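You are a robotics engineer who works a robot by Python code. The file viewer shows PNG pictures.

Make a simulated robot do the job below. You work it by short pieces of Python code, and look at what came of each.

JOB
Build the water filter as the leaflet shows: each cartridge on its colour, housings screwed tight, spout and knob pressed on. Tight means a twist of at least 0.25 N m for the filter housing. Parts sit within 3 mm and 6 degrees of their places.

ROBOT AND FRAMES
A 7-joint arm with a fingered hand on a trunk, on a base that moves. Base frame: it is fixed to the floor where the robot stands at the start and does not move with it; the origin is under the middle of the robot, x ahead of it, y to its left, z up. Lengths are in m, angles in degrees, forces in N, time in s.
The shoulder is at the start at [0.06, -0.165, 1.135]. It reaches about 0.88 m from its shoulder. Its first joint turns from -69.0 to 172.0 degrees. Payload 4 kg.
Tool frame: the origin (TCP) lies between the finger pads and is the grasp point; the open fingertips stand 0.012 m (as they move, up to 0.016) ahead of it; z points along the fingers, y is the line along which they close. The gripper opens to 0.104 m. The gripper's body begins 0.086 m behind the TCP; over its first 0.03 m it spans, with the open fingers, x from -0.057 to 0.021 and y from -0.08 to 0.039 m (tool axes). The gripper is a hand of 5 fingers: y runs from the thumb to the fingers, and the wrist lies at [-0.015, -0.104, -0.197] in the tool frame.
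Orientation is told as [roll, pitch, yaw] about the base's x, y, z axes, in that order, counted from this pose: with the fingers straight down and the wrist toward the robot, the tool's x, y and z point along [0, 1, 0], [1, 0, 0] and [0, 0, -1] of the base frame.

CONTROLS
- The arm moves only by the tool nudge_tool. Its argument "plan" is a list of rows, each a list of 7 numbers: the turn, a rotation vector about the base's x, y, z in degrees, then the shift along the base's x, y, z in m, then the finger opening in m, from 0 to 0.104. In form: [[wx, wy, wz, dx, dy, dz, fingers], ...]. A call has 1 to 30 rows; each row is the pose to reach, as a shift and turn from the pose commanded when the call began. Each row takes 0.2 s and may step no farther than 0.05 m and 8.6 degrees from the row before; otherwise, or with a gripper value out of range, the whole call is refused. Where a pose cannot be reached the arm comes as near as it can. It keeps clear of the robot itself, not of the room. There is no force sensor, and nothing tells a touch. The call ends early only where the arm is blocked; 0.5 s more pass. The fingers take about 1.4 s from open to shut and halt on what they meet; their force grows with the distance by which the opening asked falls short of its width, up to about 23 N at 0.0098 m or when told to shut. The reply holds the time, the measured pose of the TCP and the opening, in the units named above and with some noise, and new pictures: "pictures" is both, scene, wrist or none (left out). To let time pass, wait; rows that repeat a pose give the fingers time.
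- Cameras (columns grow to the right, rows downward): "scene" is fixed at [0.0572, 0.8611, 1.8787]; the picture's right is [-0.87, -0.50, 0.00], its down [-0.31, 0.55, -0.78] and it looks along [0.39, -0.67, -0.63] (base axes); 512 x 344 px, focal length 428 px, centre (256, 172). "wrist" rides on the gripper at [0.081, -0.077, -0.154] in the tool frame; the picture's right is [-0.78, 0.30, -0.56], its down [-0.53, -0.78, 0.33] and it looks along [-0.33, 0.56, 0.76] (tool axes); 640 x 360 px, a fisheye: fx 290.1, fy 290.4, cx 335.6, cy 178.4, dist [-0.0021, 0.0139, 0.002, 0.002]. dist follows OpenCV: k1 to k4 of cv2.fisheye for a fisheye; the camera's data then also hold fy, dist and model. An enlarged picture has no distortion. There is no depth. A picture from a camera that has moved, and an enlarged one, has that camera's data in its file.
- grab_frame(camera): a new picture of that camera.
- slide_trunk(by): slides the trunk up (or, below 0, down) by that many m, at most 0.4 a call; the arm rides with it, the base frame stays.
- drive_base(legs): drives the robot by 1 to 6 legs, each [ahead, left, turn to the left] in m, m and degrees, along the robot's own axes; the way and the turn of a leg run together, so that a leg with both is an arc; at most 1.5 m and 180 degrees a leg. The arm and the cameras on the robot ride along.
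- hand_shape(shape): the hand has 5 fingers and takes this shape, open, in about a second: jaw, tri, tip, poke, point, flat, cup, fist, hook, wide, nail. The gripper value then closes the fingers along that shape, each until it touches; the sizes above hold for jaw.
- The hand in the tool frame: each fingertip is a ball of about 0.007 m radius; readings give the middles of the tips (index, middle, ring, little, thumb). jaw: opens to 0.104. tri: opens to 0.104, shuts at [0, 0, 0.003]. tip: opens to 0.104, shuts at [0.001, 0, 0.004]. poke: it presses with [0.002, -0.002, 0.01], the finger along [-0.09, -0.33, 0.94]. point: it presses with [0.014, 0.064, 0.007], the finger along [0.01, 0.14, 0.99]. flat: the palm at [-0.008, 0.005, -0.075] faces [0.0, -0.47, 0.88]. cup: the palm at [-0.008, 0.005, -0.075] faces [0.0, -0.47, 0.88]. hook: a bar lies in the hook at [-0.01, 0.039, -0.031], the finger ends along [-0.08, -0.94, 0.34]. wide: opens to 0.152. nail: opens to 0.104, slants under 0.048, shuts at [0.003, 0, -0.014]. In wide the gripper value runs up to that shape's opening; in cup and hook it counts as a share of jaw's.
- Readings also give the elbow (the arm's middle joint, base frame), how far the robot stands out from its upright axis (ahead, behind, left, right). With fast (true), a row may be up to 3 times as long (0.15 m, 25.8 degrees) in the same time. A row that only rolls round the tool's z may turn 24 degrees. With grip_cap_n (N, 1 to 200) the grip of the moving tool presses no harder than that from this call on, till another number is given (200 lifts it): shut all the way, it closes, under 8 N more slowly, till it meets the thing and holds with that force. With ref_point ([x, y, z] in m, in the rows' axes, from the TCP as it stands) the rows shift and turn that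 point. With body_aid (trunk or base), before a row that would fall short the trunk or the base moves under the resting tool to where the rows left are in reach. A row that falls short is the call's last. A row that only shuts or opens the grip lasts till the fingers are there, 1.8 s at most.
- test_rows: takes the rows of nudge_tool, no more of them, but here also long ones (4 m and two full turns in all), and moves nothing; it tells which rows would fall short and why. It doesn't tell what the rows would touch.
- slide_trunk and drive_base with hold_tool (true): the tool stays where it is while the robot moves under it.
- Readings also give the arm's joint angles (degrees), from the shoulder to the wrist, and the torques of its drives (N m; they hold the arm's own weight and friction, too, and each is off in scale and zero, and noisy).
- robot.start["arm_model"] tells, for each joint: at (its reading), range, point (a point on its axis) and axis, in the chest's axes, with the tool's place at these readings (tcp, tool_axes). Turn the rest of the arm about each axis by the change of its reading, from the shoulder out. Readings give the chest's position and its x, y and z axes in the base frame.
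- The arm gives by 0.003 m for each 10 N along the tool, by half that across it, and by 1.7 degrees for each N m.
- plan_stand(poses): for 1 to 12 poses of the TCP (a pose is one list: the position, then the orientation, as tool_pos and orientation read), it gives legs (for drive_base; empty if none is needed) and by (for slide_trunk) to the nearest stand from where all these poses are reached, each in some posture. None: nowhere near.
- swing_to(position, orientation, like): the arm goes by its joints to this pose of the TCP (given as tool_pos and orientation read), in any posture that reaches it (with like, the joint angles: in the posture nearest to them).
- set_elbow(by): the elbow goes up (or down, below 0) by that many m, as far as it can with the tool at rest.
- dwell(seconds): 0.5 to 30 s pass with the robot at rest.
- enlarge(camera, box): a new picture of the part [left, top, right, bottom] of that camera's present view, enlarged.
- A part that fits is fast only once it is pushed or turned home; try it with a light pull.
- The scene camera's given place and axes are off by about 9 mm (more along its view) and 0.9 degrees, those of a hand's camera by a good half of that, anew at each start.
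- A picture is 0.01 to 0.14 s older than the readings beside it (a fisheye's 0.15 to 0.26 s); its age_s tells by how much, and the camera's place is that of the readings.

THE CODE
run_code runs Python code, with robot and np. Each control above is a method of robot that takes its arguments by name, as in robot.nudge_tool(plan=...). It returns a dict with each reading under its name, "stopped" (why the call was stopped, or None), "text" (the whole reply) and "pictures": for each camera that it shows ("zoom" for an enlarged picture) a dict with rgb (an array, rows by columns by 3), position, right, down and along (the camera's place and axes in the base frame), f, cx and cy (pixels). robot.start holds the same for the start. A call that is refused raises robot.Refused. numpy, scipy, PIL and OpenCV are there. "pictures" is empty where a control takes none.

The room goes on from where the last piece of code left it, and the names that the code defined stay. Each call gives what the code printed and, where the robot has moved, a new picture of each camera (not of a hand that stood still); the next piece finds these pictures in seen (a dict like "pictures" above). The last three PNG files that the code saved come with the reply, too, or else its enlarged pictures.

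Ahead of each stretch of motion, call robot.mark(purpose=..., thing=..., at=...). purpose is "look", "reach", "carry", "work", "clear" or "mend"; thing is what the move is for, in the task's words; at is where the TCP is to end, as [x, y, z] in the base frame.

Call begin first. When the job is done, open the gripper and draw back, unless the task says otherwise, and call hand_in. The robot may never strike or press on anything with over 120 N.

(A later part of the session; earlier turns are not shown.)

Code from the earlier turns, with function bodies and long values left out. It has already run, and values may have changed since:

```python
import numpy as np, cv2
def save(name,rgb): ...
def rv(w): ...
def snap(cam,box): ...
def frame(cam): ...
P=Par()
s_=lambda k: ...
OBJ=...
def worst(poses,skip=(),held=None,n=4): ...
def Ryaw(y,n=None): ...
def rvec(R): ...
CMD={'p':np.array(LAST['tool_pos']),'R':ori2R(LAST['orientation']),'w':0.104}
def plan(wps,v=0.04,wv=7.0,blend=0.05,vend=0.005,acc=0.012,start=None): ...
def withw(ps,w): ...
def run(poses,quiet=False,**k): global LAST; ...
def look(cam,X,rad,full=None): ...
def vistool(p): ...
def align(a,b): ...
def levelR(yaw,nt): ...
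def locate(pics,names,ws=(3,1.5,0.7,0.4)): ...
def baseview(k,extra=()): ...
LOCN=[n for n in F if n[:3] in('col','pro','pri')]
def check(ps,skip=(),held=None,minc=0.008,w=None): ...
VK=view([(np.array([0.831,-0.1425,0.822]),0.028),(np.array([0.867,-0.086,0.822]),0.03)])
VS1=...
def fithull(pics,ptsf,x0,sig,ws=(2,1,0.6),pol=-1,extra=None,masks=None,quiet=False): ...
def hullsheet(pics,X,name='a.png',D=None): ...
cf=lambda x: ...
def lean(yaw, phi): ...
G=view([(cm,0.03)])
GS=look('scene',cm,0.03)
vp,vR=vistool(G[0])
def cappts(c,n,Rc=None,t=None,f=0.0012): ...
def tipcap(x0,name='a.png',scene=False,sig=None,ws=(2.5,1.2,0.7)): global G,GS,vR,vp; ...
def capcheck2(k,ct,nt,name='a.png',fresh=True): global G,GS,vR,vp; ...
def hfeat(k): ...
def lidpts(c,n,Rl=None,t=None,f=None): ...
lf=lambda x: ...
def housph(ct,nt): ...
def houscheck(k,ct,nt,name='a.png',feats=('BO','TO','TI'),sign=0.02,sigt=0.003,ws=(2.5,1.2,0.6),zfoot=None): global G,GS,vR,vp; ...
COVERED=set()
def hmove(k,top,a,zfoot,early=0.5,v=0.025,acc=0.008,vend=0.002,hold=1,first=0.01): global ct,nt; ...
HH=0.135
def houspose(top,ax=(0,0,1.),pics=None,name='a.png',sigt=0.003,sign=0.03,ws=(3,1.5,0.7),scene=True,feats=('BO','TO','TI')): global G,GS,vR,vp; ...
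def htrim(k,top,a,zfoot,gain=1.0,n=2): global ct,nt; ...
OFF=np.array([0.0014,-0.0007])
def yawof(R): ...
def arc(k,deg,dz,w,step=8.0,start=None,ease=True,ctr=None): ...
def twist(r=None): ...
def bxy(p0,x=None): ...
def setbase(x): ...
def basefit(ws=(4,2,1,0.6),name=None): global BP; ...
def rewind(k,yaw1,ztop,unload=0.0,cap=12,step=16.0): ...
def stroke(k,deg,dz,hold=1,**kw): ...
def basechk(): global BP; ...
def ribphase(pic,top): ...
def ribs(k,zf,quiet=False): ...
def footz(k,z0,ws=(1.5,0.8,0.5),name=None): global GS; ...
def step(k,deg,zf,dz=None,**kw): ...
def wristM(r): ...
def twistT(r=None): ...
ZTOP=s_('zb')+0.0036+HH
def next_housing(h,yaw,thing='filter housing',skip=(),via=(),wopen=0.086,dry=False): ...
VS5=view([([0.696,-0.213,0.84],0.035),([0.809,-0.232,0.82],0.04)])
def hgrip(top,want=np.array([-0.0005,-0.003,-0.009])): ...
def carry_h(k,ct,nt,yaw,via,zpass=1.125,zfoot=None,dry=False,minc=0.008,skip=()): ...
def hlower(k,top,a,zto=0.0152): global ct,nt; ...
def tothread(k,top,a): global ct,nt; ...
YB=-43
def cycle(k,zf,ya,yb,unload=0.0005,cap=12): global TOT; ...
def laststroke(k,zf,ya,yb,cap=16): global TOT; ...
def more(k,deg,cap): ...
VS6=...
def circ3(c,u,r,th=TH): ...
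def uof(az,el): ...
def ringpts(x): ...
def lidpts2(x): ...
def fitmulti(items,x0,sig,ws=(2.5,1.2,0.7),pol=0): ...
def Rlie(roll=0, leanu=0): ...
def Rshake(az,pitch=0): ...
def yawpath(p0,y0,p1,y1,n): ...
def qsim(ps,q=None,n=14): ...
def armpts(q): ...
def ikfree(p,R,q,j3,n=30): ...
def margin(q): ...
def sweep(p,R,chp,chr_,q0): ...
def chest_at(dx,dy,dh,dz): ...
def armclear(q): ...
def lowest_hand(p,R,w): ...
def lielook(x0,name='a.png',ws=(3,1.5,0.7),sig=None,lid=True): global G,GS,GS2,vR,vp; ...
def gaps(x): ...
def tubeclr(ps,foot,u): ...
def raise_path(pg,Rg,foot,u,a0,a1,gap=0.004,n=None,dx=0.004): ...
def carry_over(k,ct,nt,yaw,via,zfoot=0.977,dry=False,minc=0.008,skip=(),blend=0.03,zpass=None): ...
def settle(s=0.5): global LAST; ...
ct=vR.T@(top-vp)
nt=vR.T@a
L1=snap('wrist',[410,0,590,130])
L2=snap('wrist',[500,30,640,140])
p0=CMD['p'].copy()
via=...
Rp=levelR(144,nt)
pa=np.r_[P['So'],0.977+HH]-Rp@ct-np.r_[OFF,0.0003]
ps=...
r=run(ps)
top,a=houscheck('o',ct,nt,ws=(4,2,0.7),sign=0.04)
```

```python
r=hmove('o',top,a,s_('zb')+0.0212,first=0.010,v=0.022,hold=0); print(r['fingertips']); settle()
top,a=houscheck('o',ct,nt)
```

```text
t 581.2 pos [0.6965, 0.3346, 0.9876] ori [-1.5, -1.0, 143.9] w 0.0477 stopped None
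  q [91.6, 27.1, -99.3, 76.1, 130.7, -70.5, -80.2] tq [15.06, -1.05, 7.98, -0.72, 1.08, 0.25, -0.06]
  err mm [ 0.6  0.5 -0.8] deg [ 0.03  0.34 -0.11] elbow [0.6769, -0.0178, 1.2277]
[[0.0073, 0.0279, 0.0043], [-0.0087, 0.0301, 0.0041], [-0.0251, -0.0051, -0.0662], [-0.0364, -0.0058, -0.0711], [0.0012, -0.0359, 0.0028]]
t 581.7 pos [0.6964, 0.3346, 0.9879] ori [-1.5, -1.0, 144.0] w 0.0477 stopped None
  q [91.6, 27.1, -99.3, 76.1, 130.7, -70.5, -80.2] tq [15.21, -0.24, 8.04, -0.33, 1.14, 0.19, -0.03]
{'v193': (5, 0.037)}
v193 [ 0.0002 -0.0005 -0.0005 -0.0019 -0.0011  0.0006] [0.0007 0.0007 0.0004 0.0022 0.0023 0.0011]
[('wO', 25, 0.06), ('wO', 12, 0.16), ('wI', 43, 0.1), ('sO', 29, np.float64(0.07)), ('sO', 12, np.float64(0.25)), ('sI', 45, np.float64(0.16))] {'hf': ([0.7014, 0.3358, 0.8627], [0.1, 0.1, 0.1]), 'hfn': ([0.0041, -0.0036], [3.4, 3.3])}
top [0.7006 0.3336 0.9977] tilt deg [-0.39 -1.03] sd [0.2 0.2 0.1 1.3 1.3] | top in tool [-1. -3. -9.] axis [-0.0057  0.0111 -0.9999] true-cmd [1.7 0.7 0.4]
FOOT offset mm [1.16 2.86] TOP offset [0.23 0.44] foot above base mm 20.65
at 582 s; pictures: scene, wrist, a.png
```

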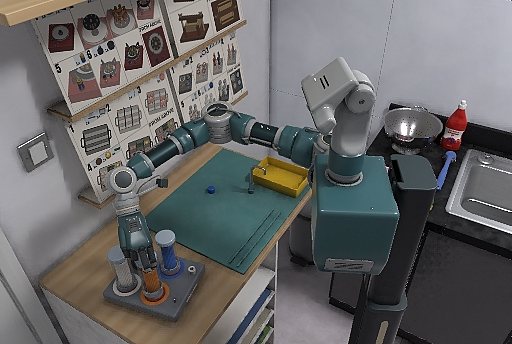

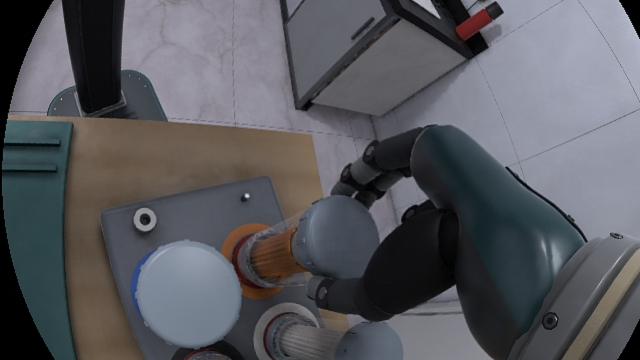

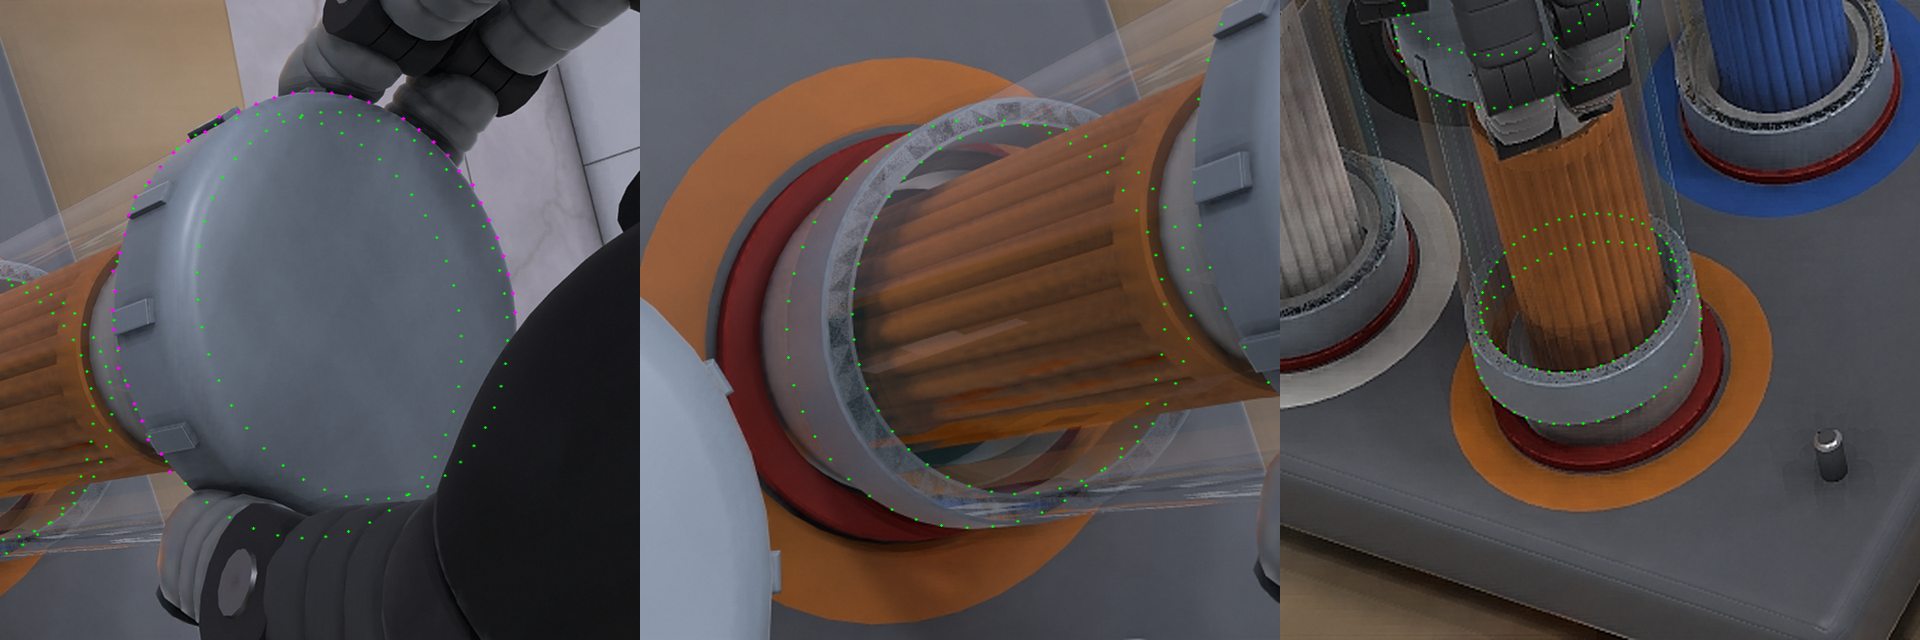

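```python
def hlevel(k,top,a,g=0.85,zfoot=None):
    global ct,nt
    ct=vR.T@(top-vp); nt=vR.T@a; p0=CMD['p'].copy(); R0=CMD['R']; w=rvec(align(a,[0,0,1]))*g
    d=np.r_[(P['S'+k]-top[:2])*g,0 if zfoot is None else zfoot-((top-a*HH)[2]-s_('zb'))]
    run([(p0+d/2,rv(w/2)@R0,0),(p0+d,rv(w)@R0,0)]); settle()
    return houscheck(k,ct,nt)
top,a=hlevel('o',top,a,0.85,0.0196)
```

```text
t 583.0 pos [0.696, 0.3339, 0.9884] ori [-0.9, -0.7, 144.0] w 0.0477 stopped None
  q [93.5, 26.7, -101.9, 76.1, 132.9, -70.1, -80.6] tq [15.01, -0.61, 8.14, -0.98, 1.2, 0.13, -0.06]
  err mm [0.3 0.2 1.1] deg [ 0.25  0.12 -0.01] elbow [0.6786, -0.0188, 1.2367]
t 583.5 pos [0.6962, 0.334, 0.9884] ori [-0.9, -0.7, 144.0] w 0.0469 stopped None
  q [93.4, 26.7, -101.9, 76.1, 132.9, -70.1, -80.6] tq [14.74, -0.49, 7.98, -1.0, 1.12, 0.18, -0.03]
{'v194': (6, 0.036)}
v194 [ 0.0007  0.     -0.0005 -0.0008 -0.0016 -0.    ] [0.0007 0.0006 0.0003 0.0022 0.0021 0.001 ]
[('wO', 24, 0.03), ('wO', 19, 0.28), ('wI', 46, 0.06), ('sO', 27, np.float64(0.09)), ('sO', 9, np.float64(0.38)), ('sI', 43, np.float64(0.11))] {'hf': ([0.7007, 0.3343, 0.861], [0.1, 0.1, 0.2]), 'hfn': ([-0.0066, -0.0086], [3.3, 3.2])}
top [0.6989 0.3323 0.996 ] tilt deg [-0.8  -0.93] sd [0.2 0.2 0.1 1.5 1.3] | top in tool [-1.2 -3.  -8.8] axis [ 0.0057  0.0139 -0.9999] true-cmd [ 0.1 -0.5 -0. ]
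FOOT offset mm [0.44 1.31] TOP offset [-1.44 -0.88] foot above base mm 19.0
at 584 s; pictures: scene, wrist, a.png
```

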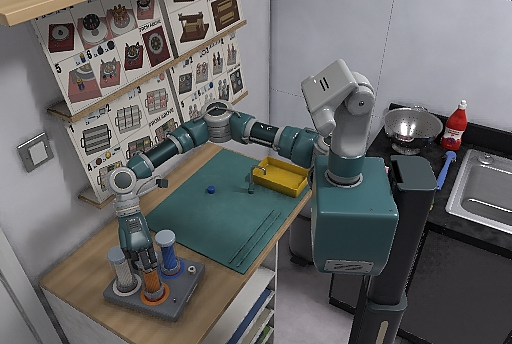

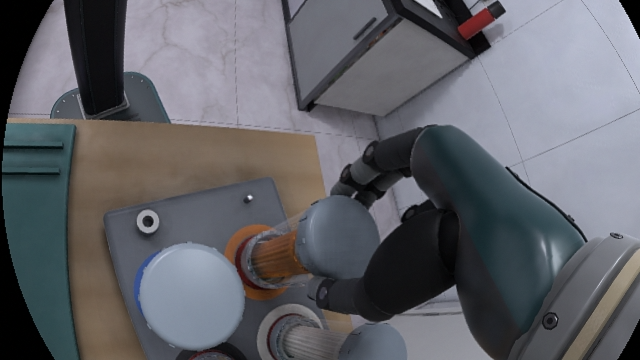

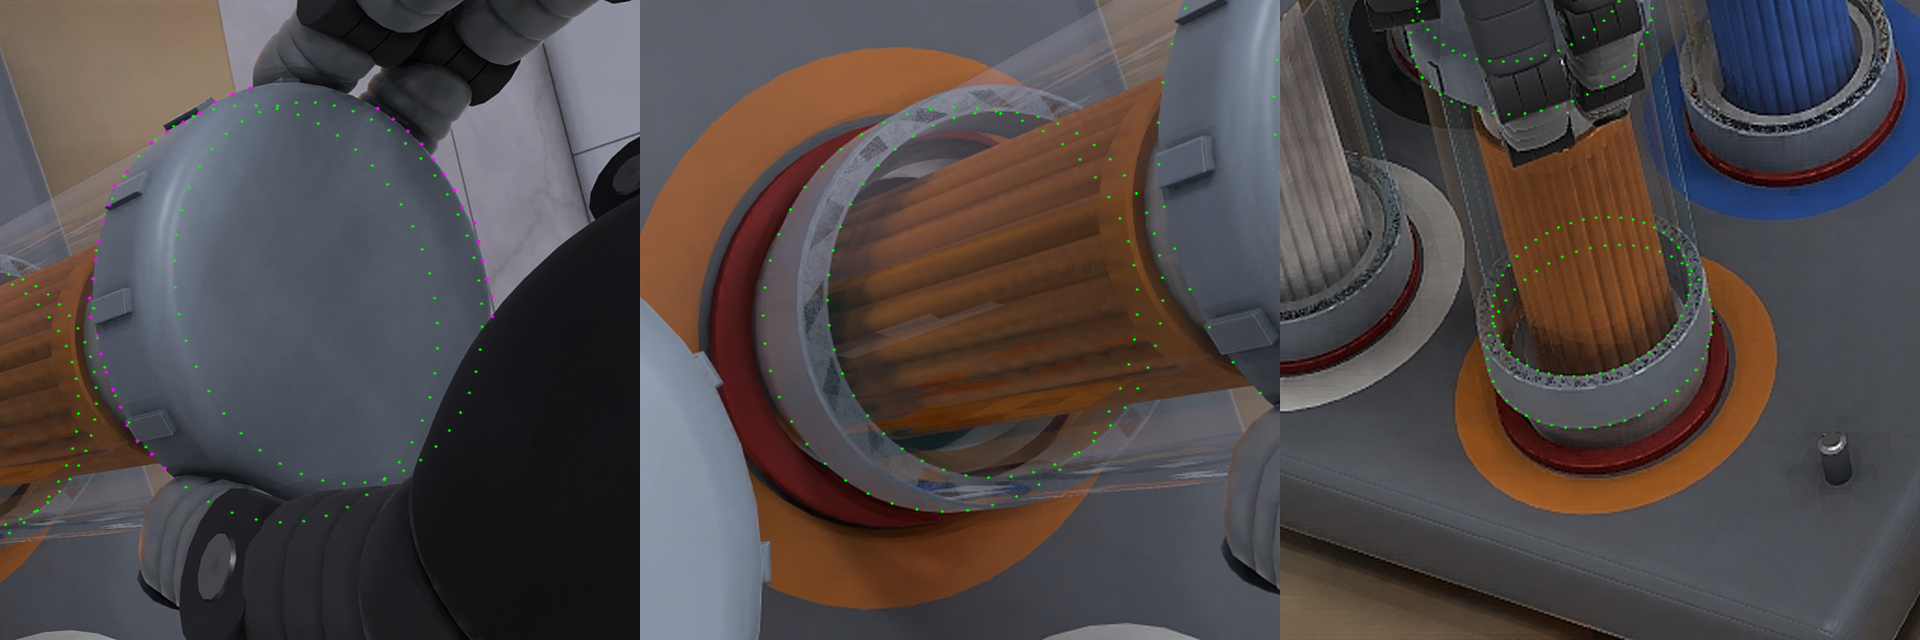

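```python
ct=vR.T@(top-vp); nt=vR.T@a; p0=CMD['p'].copy(); R0=CMD['R']
dt=np.array([0.0008,0.0005]); df=np.array([-0.0005,-0.0013]); s=(dt-df)/HH; w=np.array([-s[1],s[0],0]); print(np.degrees(w))
run([(p0+np.r_[dt,0]/2,rv(w/2)@R0,0),(p0+np.r_[dt,0],rv(w)@R0,0)]); settle(); print(LAST['fingertips'])
top,a=houscheck('o',ct,nt)
```

```text
[-0.7639  0.5517  0.    ]
t 584.1 pos [0.6965, 0.3341, 0.9873] ori [-0.1, -0.7, 144.1] w 0.0469 stopped None
  q [93.4, 26.1, -101.9, 75.2, 133.1, -70.9, -80.5] tq [14.88, -0.58, 8.09, -1.0, 1.19, 0.16, -0.04]
  err mm [-0.  -0.1 -0. ] deg [0.36 0.04 0.1 ] elbow [0.6748, -0.0113, 1.2367]
t 584.6 pos [0.6965, 0.3337, 0.9874] ori [-0.1, -0.7, 144.1] w 0.0469 stopped None
  q [93.4, 26.1, -101.9, 75.2, 133.1, -70.9, -80.4] tq [15.27, -0.33, 7.95, -1.05, 1.14, 0.17, -0.03]
[[0.0085, 0.0279, 0.0038], [-0.0087, 0.0301, 0.0041], [-0.0251, -0.0051, -0.0662], [-0.0364, -0.0058, -0.0711], [-0.0002, -0.0356, 0.0033]]
{'v195': (7, 0.04)}
v195 [ 0.0008 -0.0004 -0.0006 -0.0006 -0.0021 -0.0007] [0.0006 0.0006 0.0003 0.0021 0.002  0.001 ]
[('wO', 30, 0.04), ('wO', 19, 0.19), ('wI', 45, 0.03), ('sO', 25, np.float64(0.06)), ('sO', 7, np.float64(0.6)), ('sI', 42, np.float64(0.24))] {'hf': ([0.701, 0.3333, 0.8612], [0.1, 0.1, 0.2]), 'hfn': ([-0.0064, -0.0034], [3.3, 3.2])}
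top [0.7001 0.3326 0.9962] tilt deg [-0.4  -0.31] sd [0.2 0.2 0.1 1.4 1.2] | top in tool [-1.2 -3.  -8.9] axis [ 0.0065  0.0131 -0.9999] true-cmd [ 0.4 -0.7 -0. ]
FOOT offset mm [0.7  0.18] TOP offset [-0.25 -0.56] foot above base mm 19.1
at 585 s; pictures: scene, wrist, a.png
```

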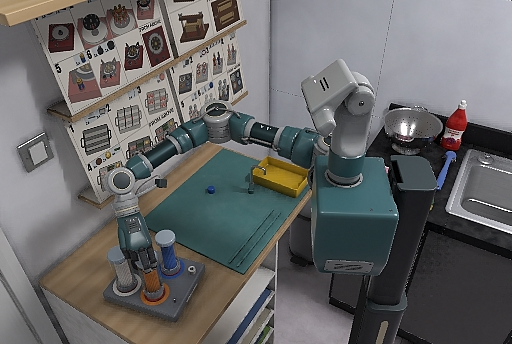

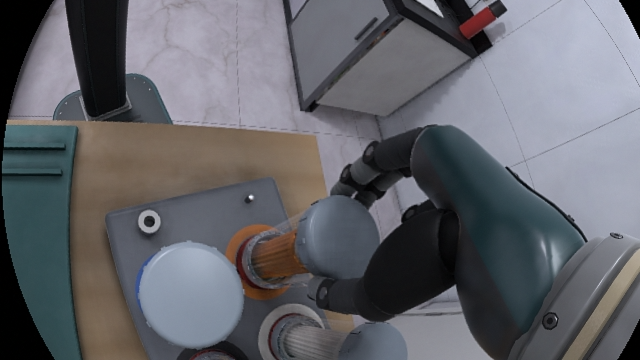

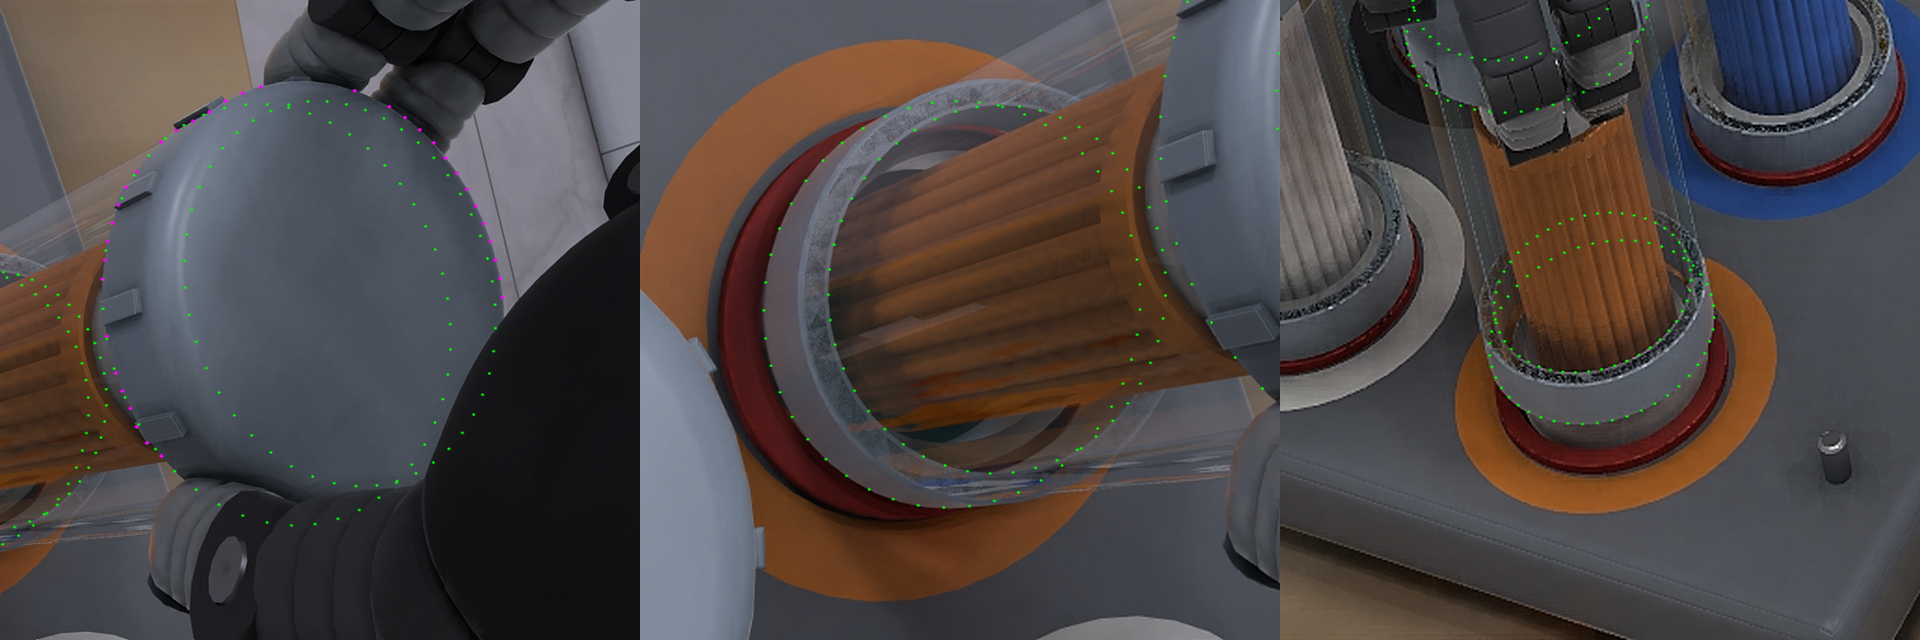

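```python
ct=vR.T@(top-vp); nt=vR.T@a; p0=CMD['p'].copy(); R0=CMD['R']
df=np.array([-0.0006,-0.0003]); s=-df/HH; R1=rv([-s[1],s[0],0])@R0
r=run([(p0-[0,0,d],R1,0) for d in(0.0004,0.0014,0.0027,0.0042)]); settle()
top,a=houscheck('o',ct,nt)
```

```text
t 585.6 pos [0.6975, 0.3332, 0.9828] ori [0.3, -1.1, 144.0] w 0.0469 stopped None
  q [92.7, 25.8, -101.8, 74.4, 133.2, -71.3, -80.8] tq [15.0, -1.19, 7.88, -0.99, 1.08, 0.19, -0.03]
  err mm [ 1.  -1.  -0.3] deg [0.4  0.34 0.  ] elbow [0.6752, -0.0119, 1.2321]
t 586.1 pos [0.6974, 0.3333, 0.9829] ori [0.3, -1.1, 144.0] w 0.0469 stopped None
  q [92.8, 25.8, -101.8, 74.4, 133.2, -71.3, -80.8] tq [15.31, -0.58, 7.9, -0.73, 1.17, 0.16, -0.01]
{'v196': (6, 0.041)}
v196 [ 0.0007 -0.001  -0.0007 -0.003  -0.0008 -0.0011] [0.0006 0.0006 0.0003 0.0021 0.0021 0.001 ]
[('wO', 30, 0.05), ('wO', 17, 0.25), ('wI', 46, 0.03), ('sO', 27, np.float64(0.16)), ('sO', 8, np.float64(0.15)), ('sI', 36, np.float64(0.17))] {'hf': ([0.7007, 0.3329, 0.8568], [0.1, 0.1, 0.2]), 'hfn': ([0.001, 0.0012], [3.4, 3.2])}
top [0.7006 0.3328 0.9918] tilt deg [-0.02 -0.06] sd [0.2 0.2 0.1 1.5 1.2] | top in tool [-1.2 -3.  -8.8] axis [ 0.0079  0.014  -0.9999] true-cmd [ 0.9 -0.6 -0.1]
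FOOT offset mm [ 0.36 -0.22] TOP offset [ 0.3  -0.36] foot above base mm 14.76
at 586 s; pictures: scene, wrist, a.png
```

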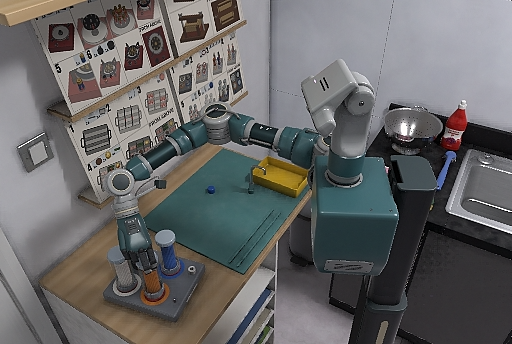

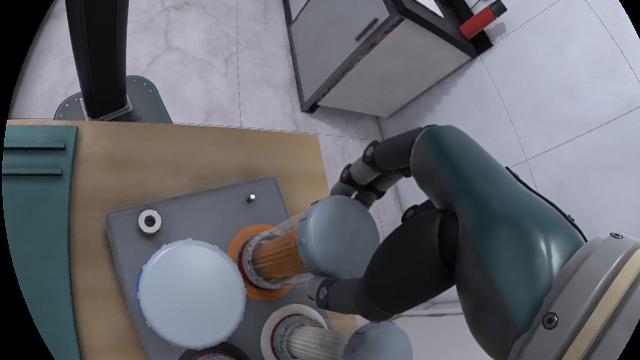

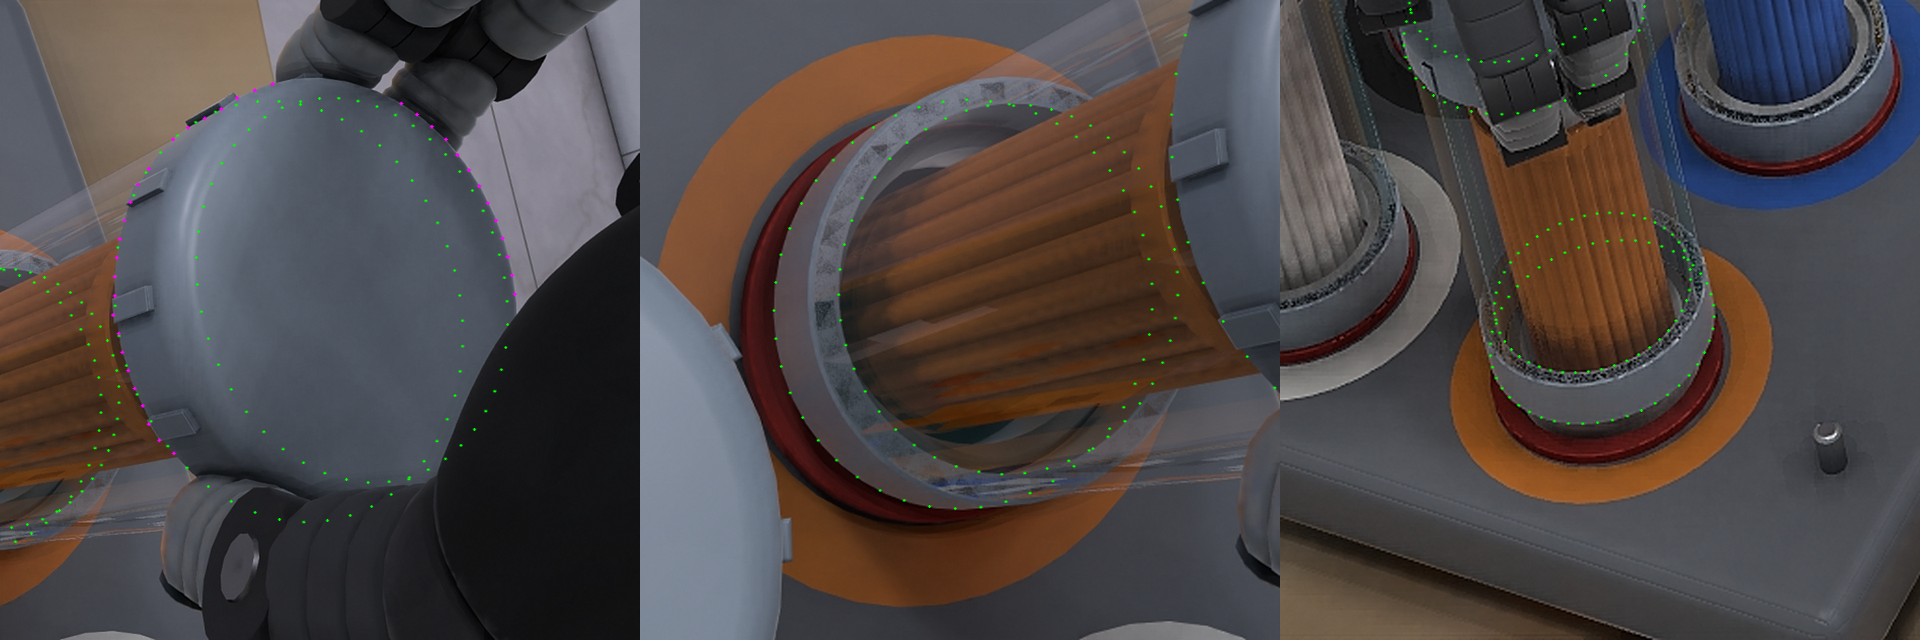

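```python
VP1=baseview('o',[(np.r_[OBJ['pin'][:2],s_('zb')+0.007],0.012),(np.r_[P['sock'],s_('zb')+0.01],0.016)])
locate(VP1[:-2],[n for n in LOCN if n[:3]!='pri' and not(n[:3]=='col')])
save('b.png',np.hstack([p['rgb'] for p in VP1[-2:]]))
vp,vR=vistool(G[0])
k='o'; zf=tothread(k,top,a); COVERED.add(k)
assert zf<0.0132
y0=yawof(CMD['R']); Q=qsim(arc(k,YB-y0,-0.0012,0.0,step=8.4)); print(Q.min(0).round(),Q.max(0).round())
r=stroke(k,YB-y0,-0.0012,step=8.4); TOT=y0-YB; print(r['fingertips']); z=footz(k,zf-0.0015); print('sank',(zf-z)*1000,twistT()); zf=z
```

```text
{'v197': (5, 0.036)}
v197 [ 0.0005 -0.0009 -0.0006 -0.0032 -0.0012 -0.0014] [0.0007 0.0007 0.0004 0.0022 0.0023 0.0011]
t 587.0 pos [0.6963, 0.3351, 0.9805] ori [0.2, -0.9, 143.8] w 0.0468 stopped None
  q [92.4, 25.7, -101.7, 74.1, 132.9, -71.1, -81.0] tq [13.21, -0.8, 6.38, -1.55, 0.27, 0.19, -0.12]
  err mm [0.  0.6 2.3] deg [ 0.37  0.12 -0.2 ] elbow [0.6763, -0.0099, 1.2305]
[[0.0084, 0.0293, 0.0043], [-0.0087, 0.0301, 0.0041], [-0.0251, -0.0051, -0.0662], [-0.0364, -0.0058, -0.0711], [-0.0002, -0.0356, 0.0033]]
foot above base mm 12.58 (by the lid 13.31)
[  87.   10. -102.   76.   48. -111.  -76.    0.] [ 94.  39. -93. 112. 129. -45. 144.   0.]
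24 rows; clear [('Hw', (0.0155, 15, 11)), ('Hb', (0.0242, 23, 11)), ('Hk', (0.0542, 20, 12))] wrist dist 0.405..0.545 every row is in reach
t 592.4 pos [0.7028, 0.3316, 0.9792] ori [0.4, -0.7, -43.0] w 0.0479 stopped None
  q [103.4, 6.6, -114.6, 88.5, 83.1, -99.2, 146.5] tq [12.22, 1.3, 5.71, -2.72, -0.39, -0.13, -0.02]
  err mm [ 1.3 -1.3  2.2] deg [-0.09 -0.07 -0.  ] elbow [0.6449, 0.0977, 1.2924]
[[0.0084, 0.0275, 0.0039], [-0.0095, 0.0291, 0.0032], [-0.0251, -0.0051, -0.0662], [-0.0364, -0.0058, -0.0711], [0.0012, -0.0359, 0.0033]]
foot above base mm 10.97 (by the lid 12.01)
sank 1.6025324837419808 (np.float64(0.040198655660469984), np.float64(0.02454611530018276))
at 592 s; pictures: scene, wrist, b.png
```

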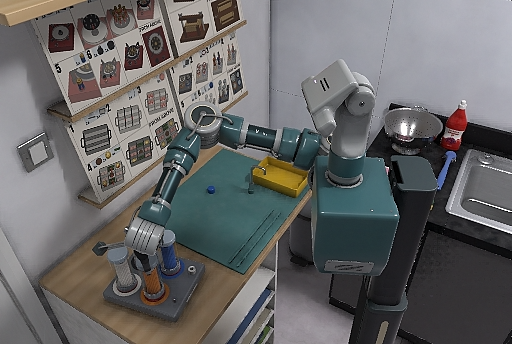

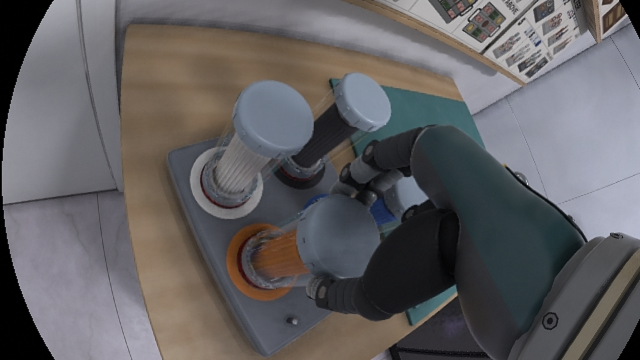

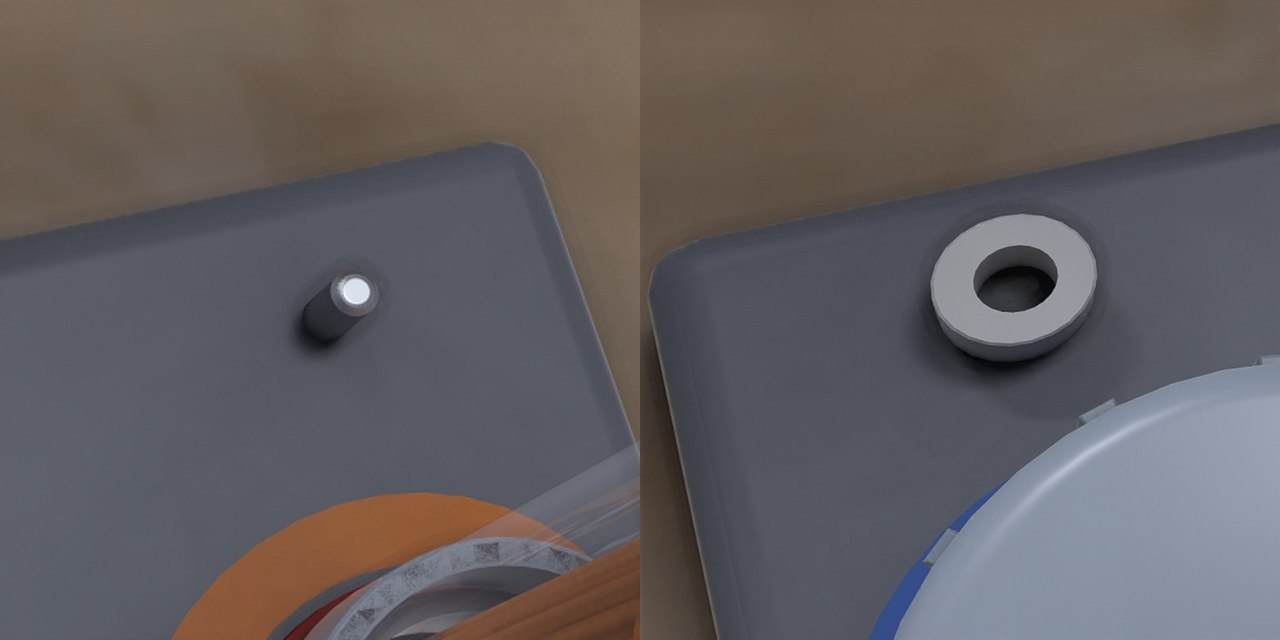

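```python
for i in range(4):
    z0=zf; zf,ok=cycle('o',zf,144,-43,unload=0.002 if i==0 else 0.0); print(ok,LAST['fingertips'][0],LAST['fingertips'][4])
    if abs(z0-zf-0.00156)>0.0004 or twistT()[1]>0.25: print('CHECK'); break
save('a.png',GS['rgb'])
```

```text
14 rows; clear [('Hw', (0.0098, 4, 11)), ('Hb', (0.0149, 9, 20)), ('Hk', (0.0493, 1, 12))] wrist dist 0.403..0.547 every row is in reach
24 rows; clear [('Hw', (0.0147, 15, 11)), ('Hb', (0.0236, 23, 11)), ('Hk', (0.0532, 20, 12))] wrist dist 0.407..0.542 every row is in reach
t 603.6 pos [0.7024, 0.3308, 0.9766] ori [0.1, 0.0, -43.1] w 0.0474 stopped None
  q [97.0, 8.8, -107.9, 88.3, 76.7, -104.3, 145.7] tq [12.51, -0.22, 6.23, 0.23, 0.54, -0.5, -0.16]
  err mm [ 0.6 -1.4 -0.3] deg [ 0.07 -0.07 -0.1 ] elbow [0.6568, 0.0832, 1.266]
foot above base mm 9.46 (by the lid 10.46)
TOTAL 374 sank mm 1.51 of 1.56; rib lag -1.1; twist [ 0.1  -0.15]
True [0.0094, 0.0286, 0.0037] [0.0027, -0.0357, 0.0027]
13 rows; clear [('Hw', (0.0094, 3, 11)), ('Hb', (0.0149, 8, 20)), ('Hk', (0.0489, 0, 12))] wrist dist 0.403..0.547 every row is in reach
24 rows; clear [('Hw', (0.0144, 15, 11)), ('Hb', (0.0234, 23, 11)), ('Hk', (0.0528, 20, 12))] wrist dist 0.408..0.543 every row is in reach
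t 615.1 pos [0.7048, 0.332, 0.9761] ori [0.6, -0.1, -43.1] w 0.0472 stopped None
  q [96.6, 9.4, -105.9, 88.6, 75.6, -106.0, 145.2] tq [13.0, -0.19, 6.06, 0.28, 0.41, -0.74, -0.19]
  err mm [ 3.  -0.2  0.7] deg [ 0.37 -0.48 -0.1 ] elbow [0.6595, 0.0845, 1.2494]
foot above base mm 7.96 (by the lid 8.96)
TOTAL 561 sank mm 1.50 of 1.56; rib lag 5.8; twist [ 0.05 -0.19]
False [0.0099, 0.0273, 0.0036] [-0.0004, -0.0381, 0.0023]
13 rows; clear [('Hw', (0.0091, 3, 11)), ('Hb', (0.0149, 8, 20)), ('Hk', (0.0485, 0, 12))] wrist dist 0.402..0.547 every row is in reach
24 rows; clear [('Hw', (0.0142, 15, 11)), ('Hb', (0.0233, 23, 11)), ('Hk', (0.0524, 20, 13))] wrist dist 0.405..0.541 every row is in reach
t 626.6 pos [0.7036, 0.3311, 0.9737] ori [0.2, -0.3, -43.0] w 0.0468 stopped None
  q [98.7, 8.8, -108.0, 88.5, 77.9, -104.6, 145.3] tq [12.9, -1.47, 6.74, -0.6, 0.58, -0.34, -0.09]
  err mm [ 1.8 -1.1 -0.2] deg [-0.06 -0.36  0.  ] elbow [0.6563, 0.089, 1.2604]
foot above base mm 6.40 (by the lid 7.30)
TOTAL 748 sank mm 1.57 of 1.56; rib lag 2.9; twist [ 0.18 -0.06]
True [0.0085, 0.0276, 0.0038] [0.0012, -0.0382, 0.0028]
13 rows; clear [('Hw', (0.0089, 3, 11)), ('Hb', (0.0149, 8, 20)), ('Hk', (0.0481, 0, 12))] wrist dist 0.402..0.547 every row is in reach
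24 rows; clear [('Hw', (0.0137, 15, 12)), ('Hb', (0.0228, 23, 12)), ('Hk', (0.0518, 20, 13))] wrist dist 0.406..0.542 every row is in reach
t 637.4 pos [0.7028, 0.3333, 0.9731] ori [0.3, -0.1, -43.0] w 0.0472 stopped None
  q [95.1, 9.6, -104.1, 88.4, 74.1, -107.7, 144.6] tq [12.5, -1.04, 6.42, 0.05, 0.73, -0.53, -0.14]
  err mm [1.  1.1 0.8] deg [ 0.15 -0.28  0.  ] elbow [0.6578, 0.0816, 1.2417]
foot above base mm 4.90 (by the lid 5.79)
TOTAL 935 sank mm 1.50 of 1.56; rib lag 3.7; twist [ 0.17 -0.13]
True [0.0089, 0.0281, 0.0043] [-0.0005, -0.0377, 0.0038]
at 637 s; pictures: scene, wrist, a.png
```

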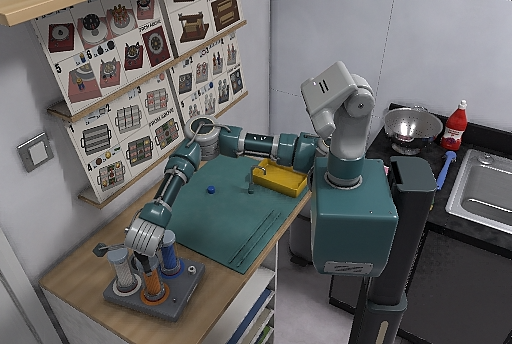

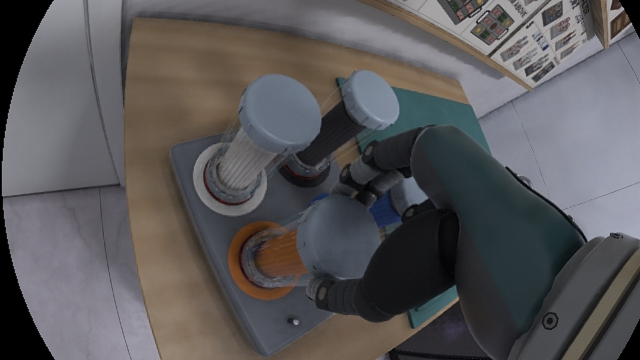

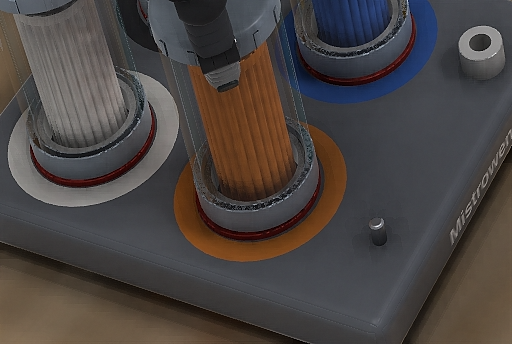

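```python
zf=laststroke('o',zf,144,-43,cap=18)
```

```text
13 rows; clear [('Hw', (0.0088, 3, 11)), ('Hb', (0.0149, 8, 20)), ('Hk', (0.0478, 0, 12))] wrist dist 0.403..0.548 every row is in reach
28 rows; clear [('Hw', (0.0129, 15, 12)), ('Hb', (0.0223, 27, 12)), ('Hk', (0.0513, 22, 13))] wrist dist 0.407..0.543 every row is in reach
t 649.4 pos [0.7046, 0.3327, 0.9705] ori [0.5, -0.2, -41.9] w 0.0444 stopped None
  q [96.1, 9.7, -105.1, 89.0, 74.4, -106.5, 144.2] tq [12.99, 0.32, 6.29, -1.07, 0.97, -0.9, 0.24]
  err mm [ 2.8  0.5 -0.4] deg [ 0.23 -0.49  1.1 ] elbow [0.6577, 0.0838, 1.2441]
[[0.01, 0.0258, 0.0042], [-0.0082, 0.0294, 0.004], [-0.0259, -0.005, -0.0668], [-0.0374, -0.0046, -0.0701], [-0.0048, -0.0365, 0.0034]]
foot above base mm 3.48 (by the lid 4.27)
TOTAL 1122 rib lag 17.5 twist [0.69 0.35]
base shift mm [ 0.09 -0.27] turn deg -0.06 res 0.2
at 649 s; pictures: scene, wrist, a.png
```

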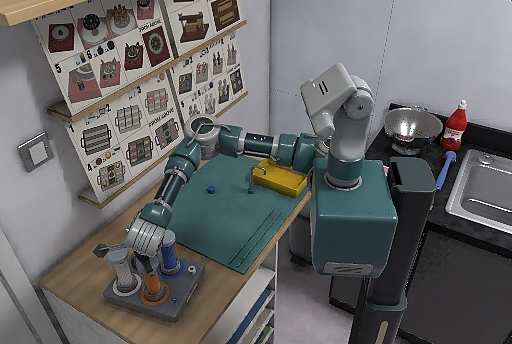

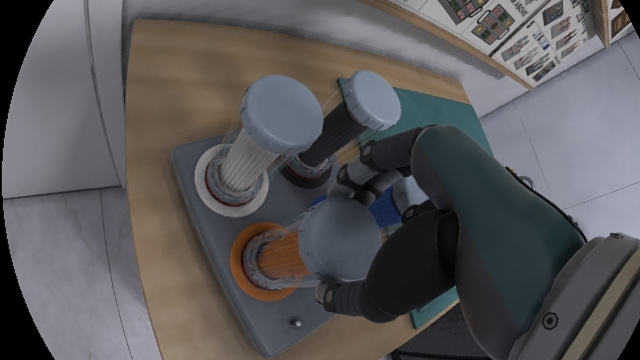

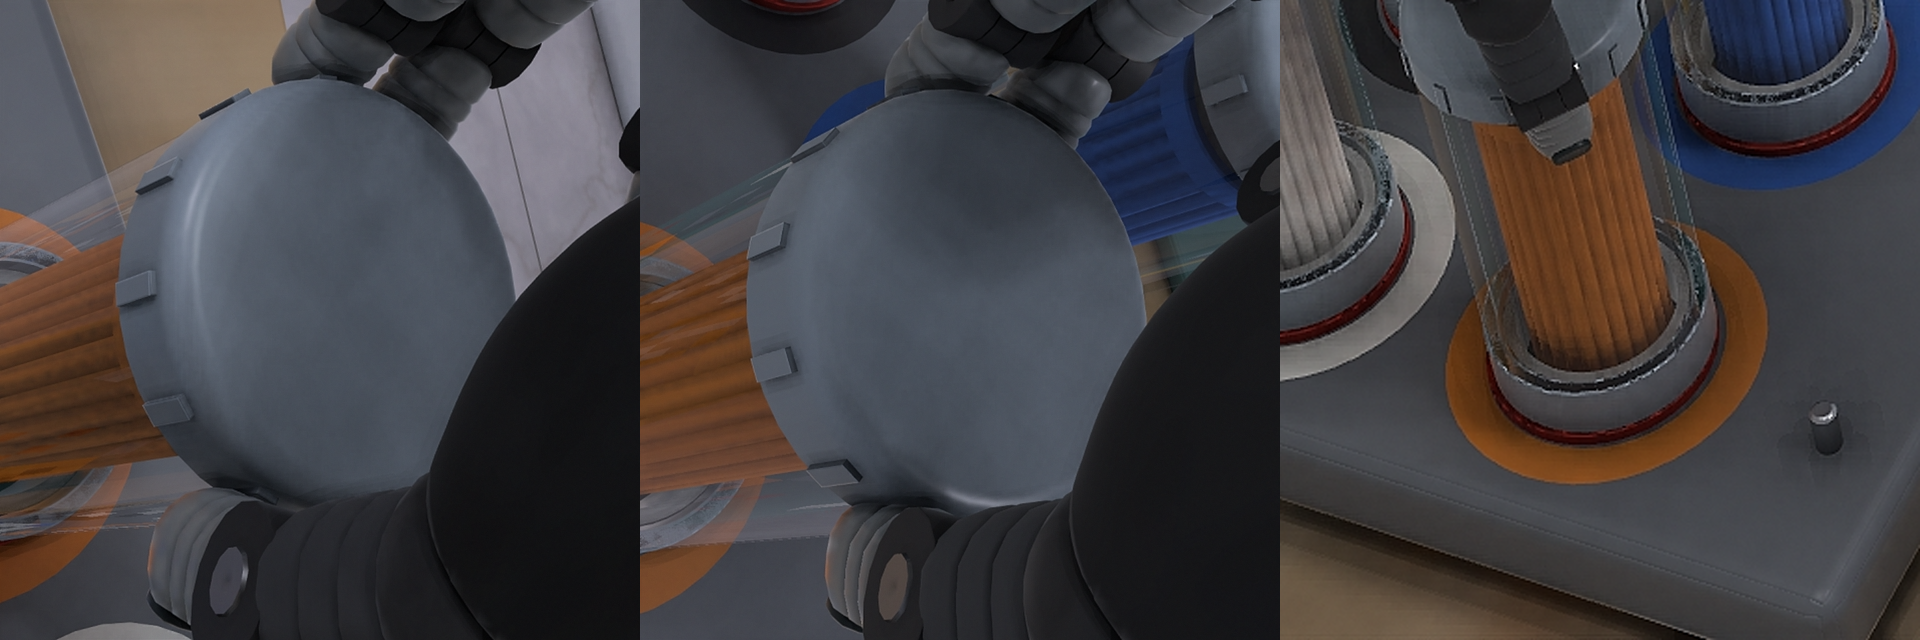

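```python
OBJ['Ho']=[*P['So'],0.0295,ZTOP]; OBJ.pop('caro'); OBJ.pop('colo')
def sq(p,h=640): return cv2.resize(p['rgb'],(int(p['rgb'].shape[1]*h/p['rgb'].shape[0]),h),interpolation=cv2.INTER_CUBIC)
save('a.png',np.hstack([sq(p) for p in (VS1[3],VS1[4],VS5[0])]))
save('b.png',np.hstack([sq(p) for p in (VS6[0],VS6[1],VK[0])]))
full=frame('scene'); SP=[look('scene',[0.67,-0.213,0.885],0.08,full),look('scene',[0.696,-0.213,0.835],0.03,full),look('scene',[0.67,-0.213,0.93],0.04,full),look('scene',[0.831,-0.1425,0.82],0.03,full)]
save('c.png',np.vstack([np.hstack([sq(p,640) for p in SP[:2]]),np.hstack([sq(p,640) for p in SP[2:]])]))
```

```text
at 649 s; pictures: a.png, b.png, c.png
```

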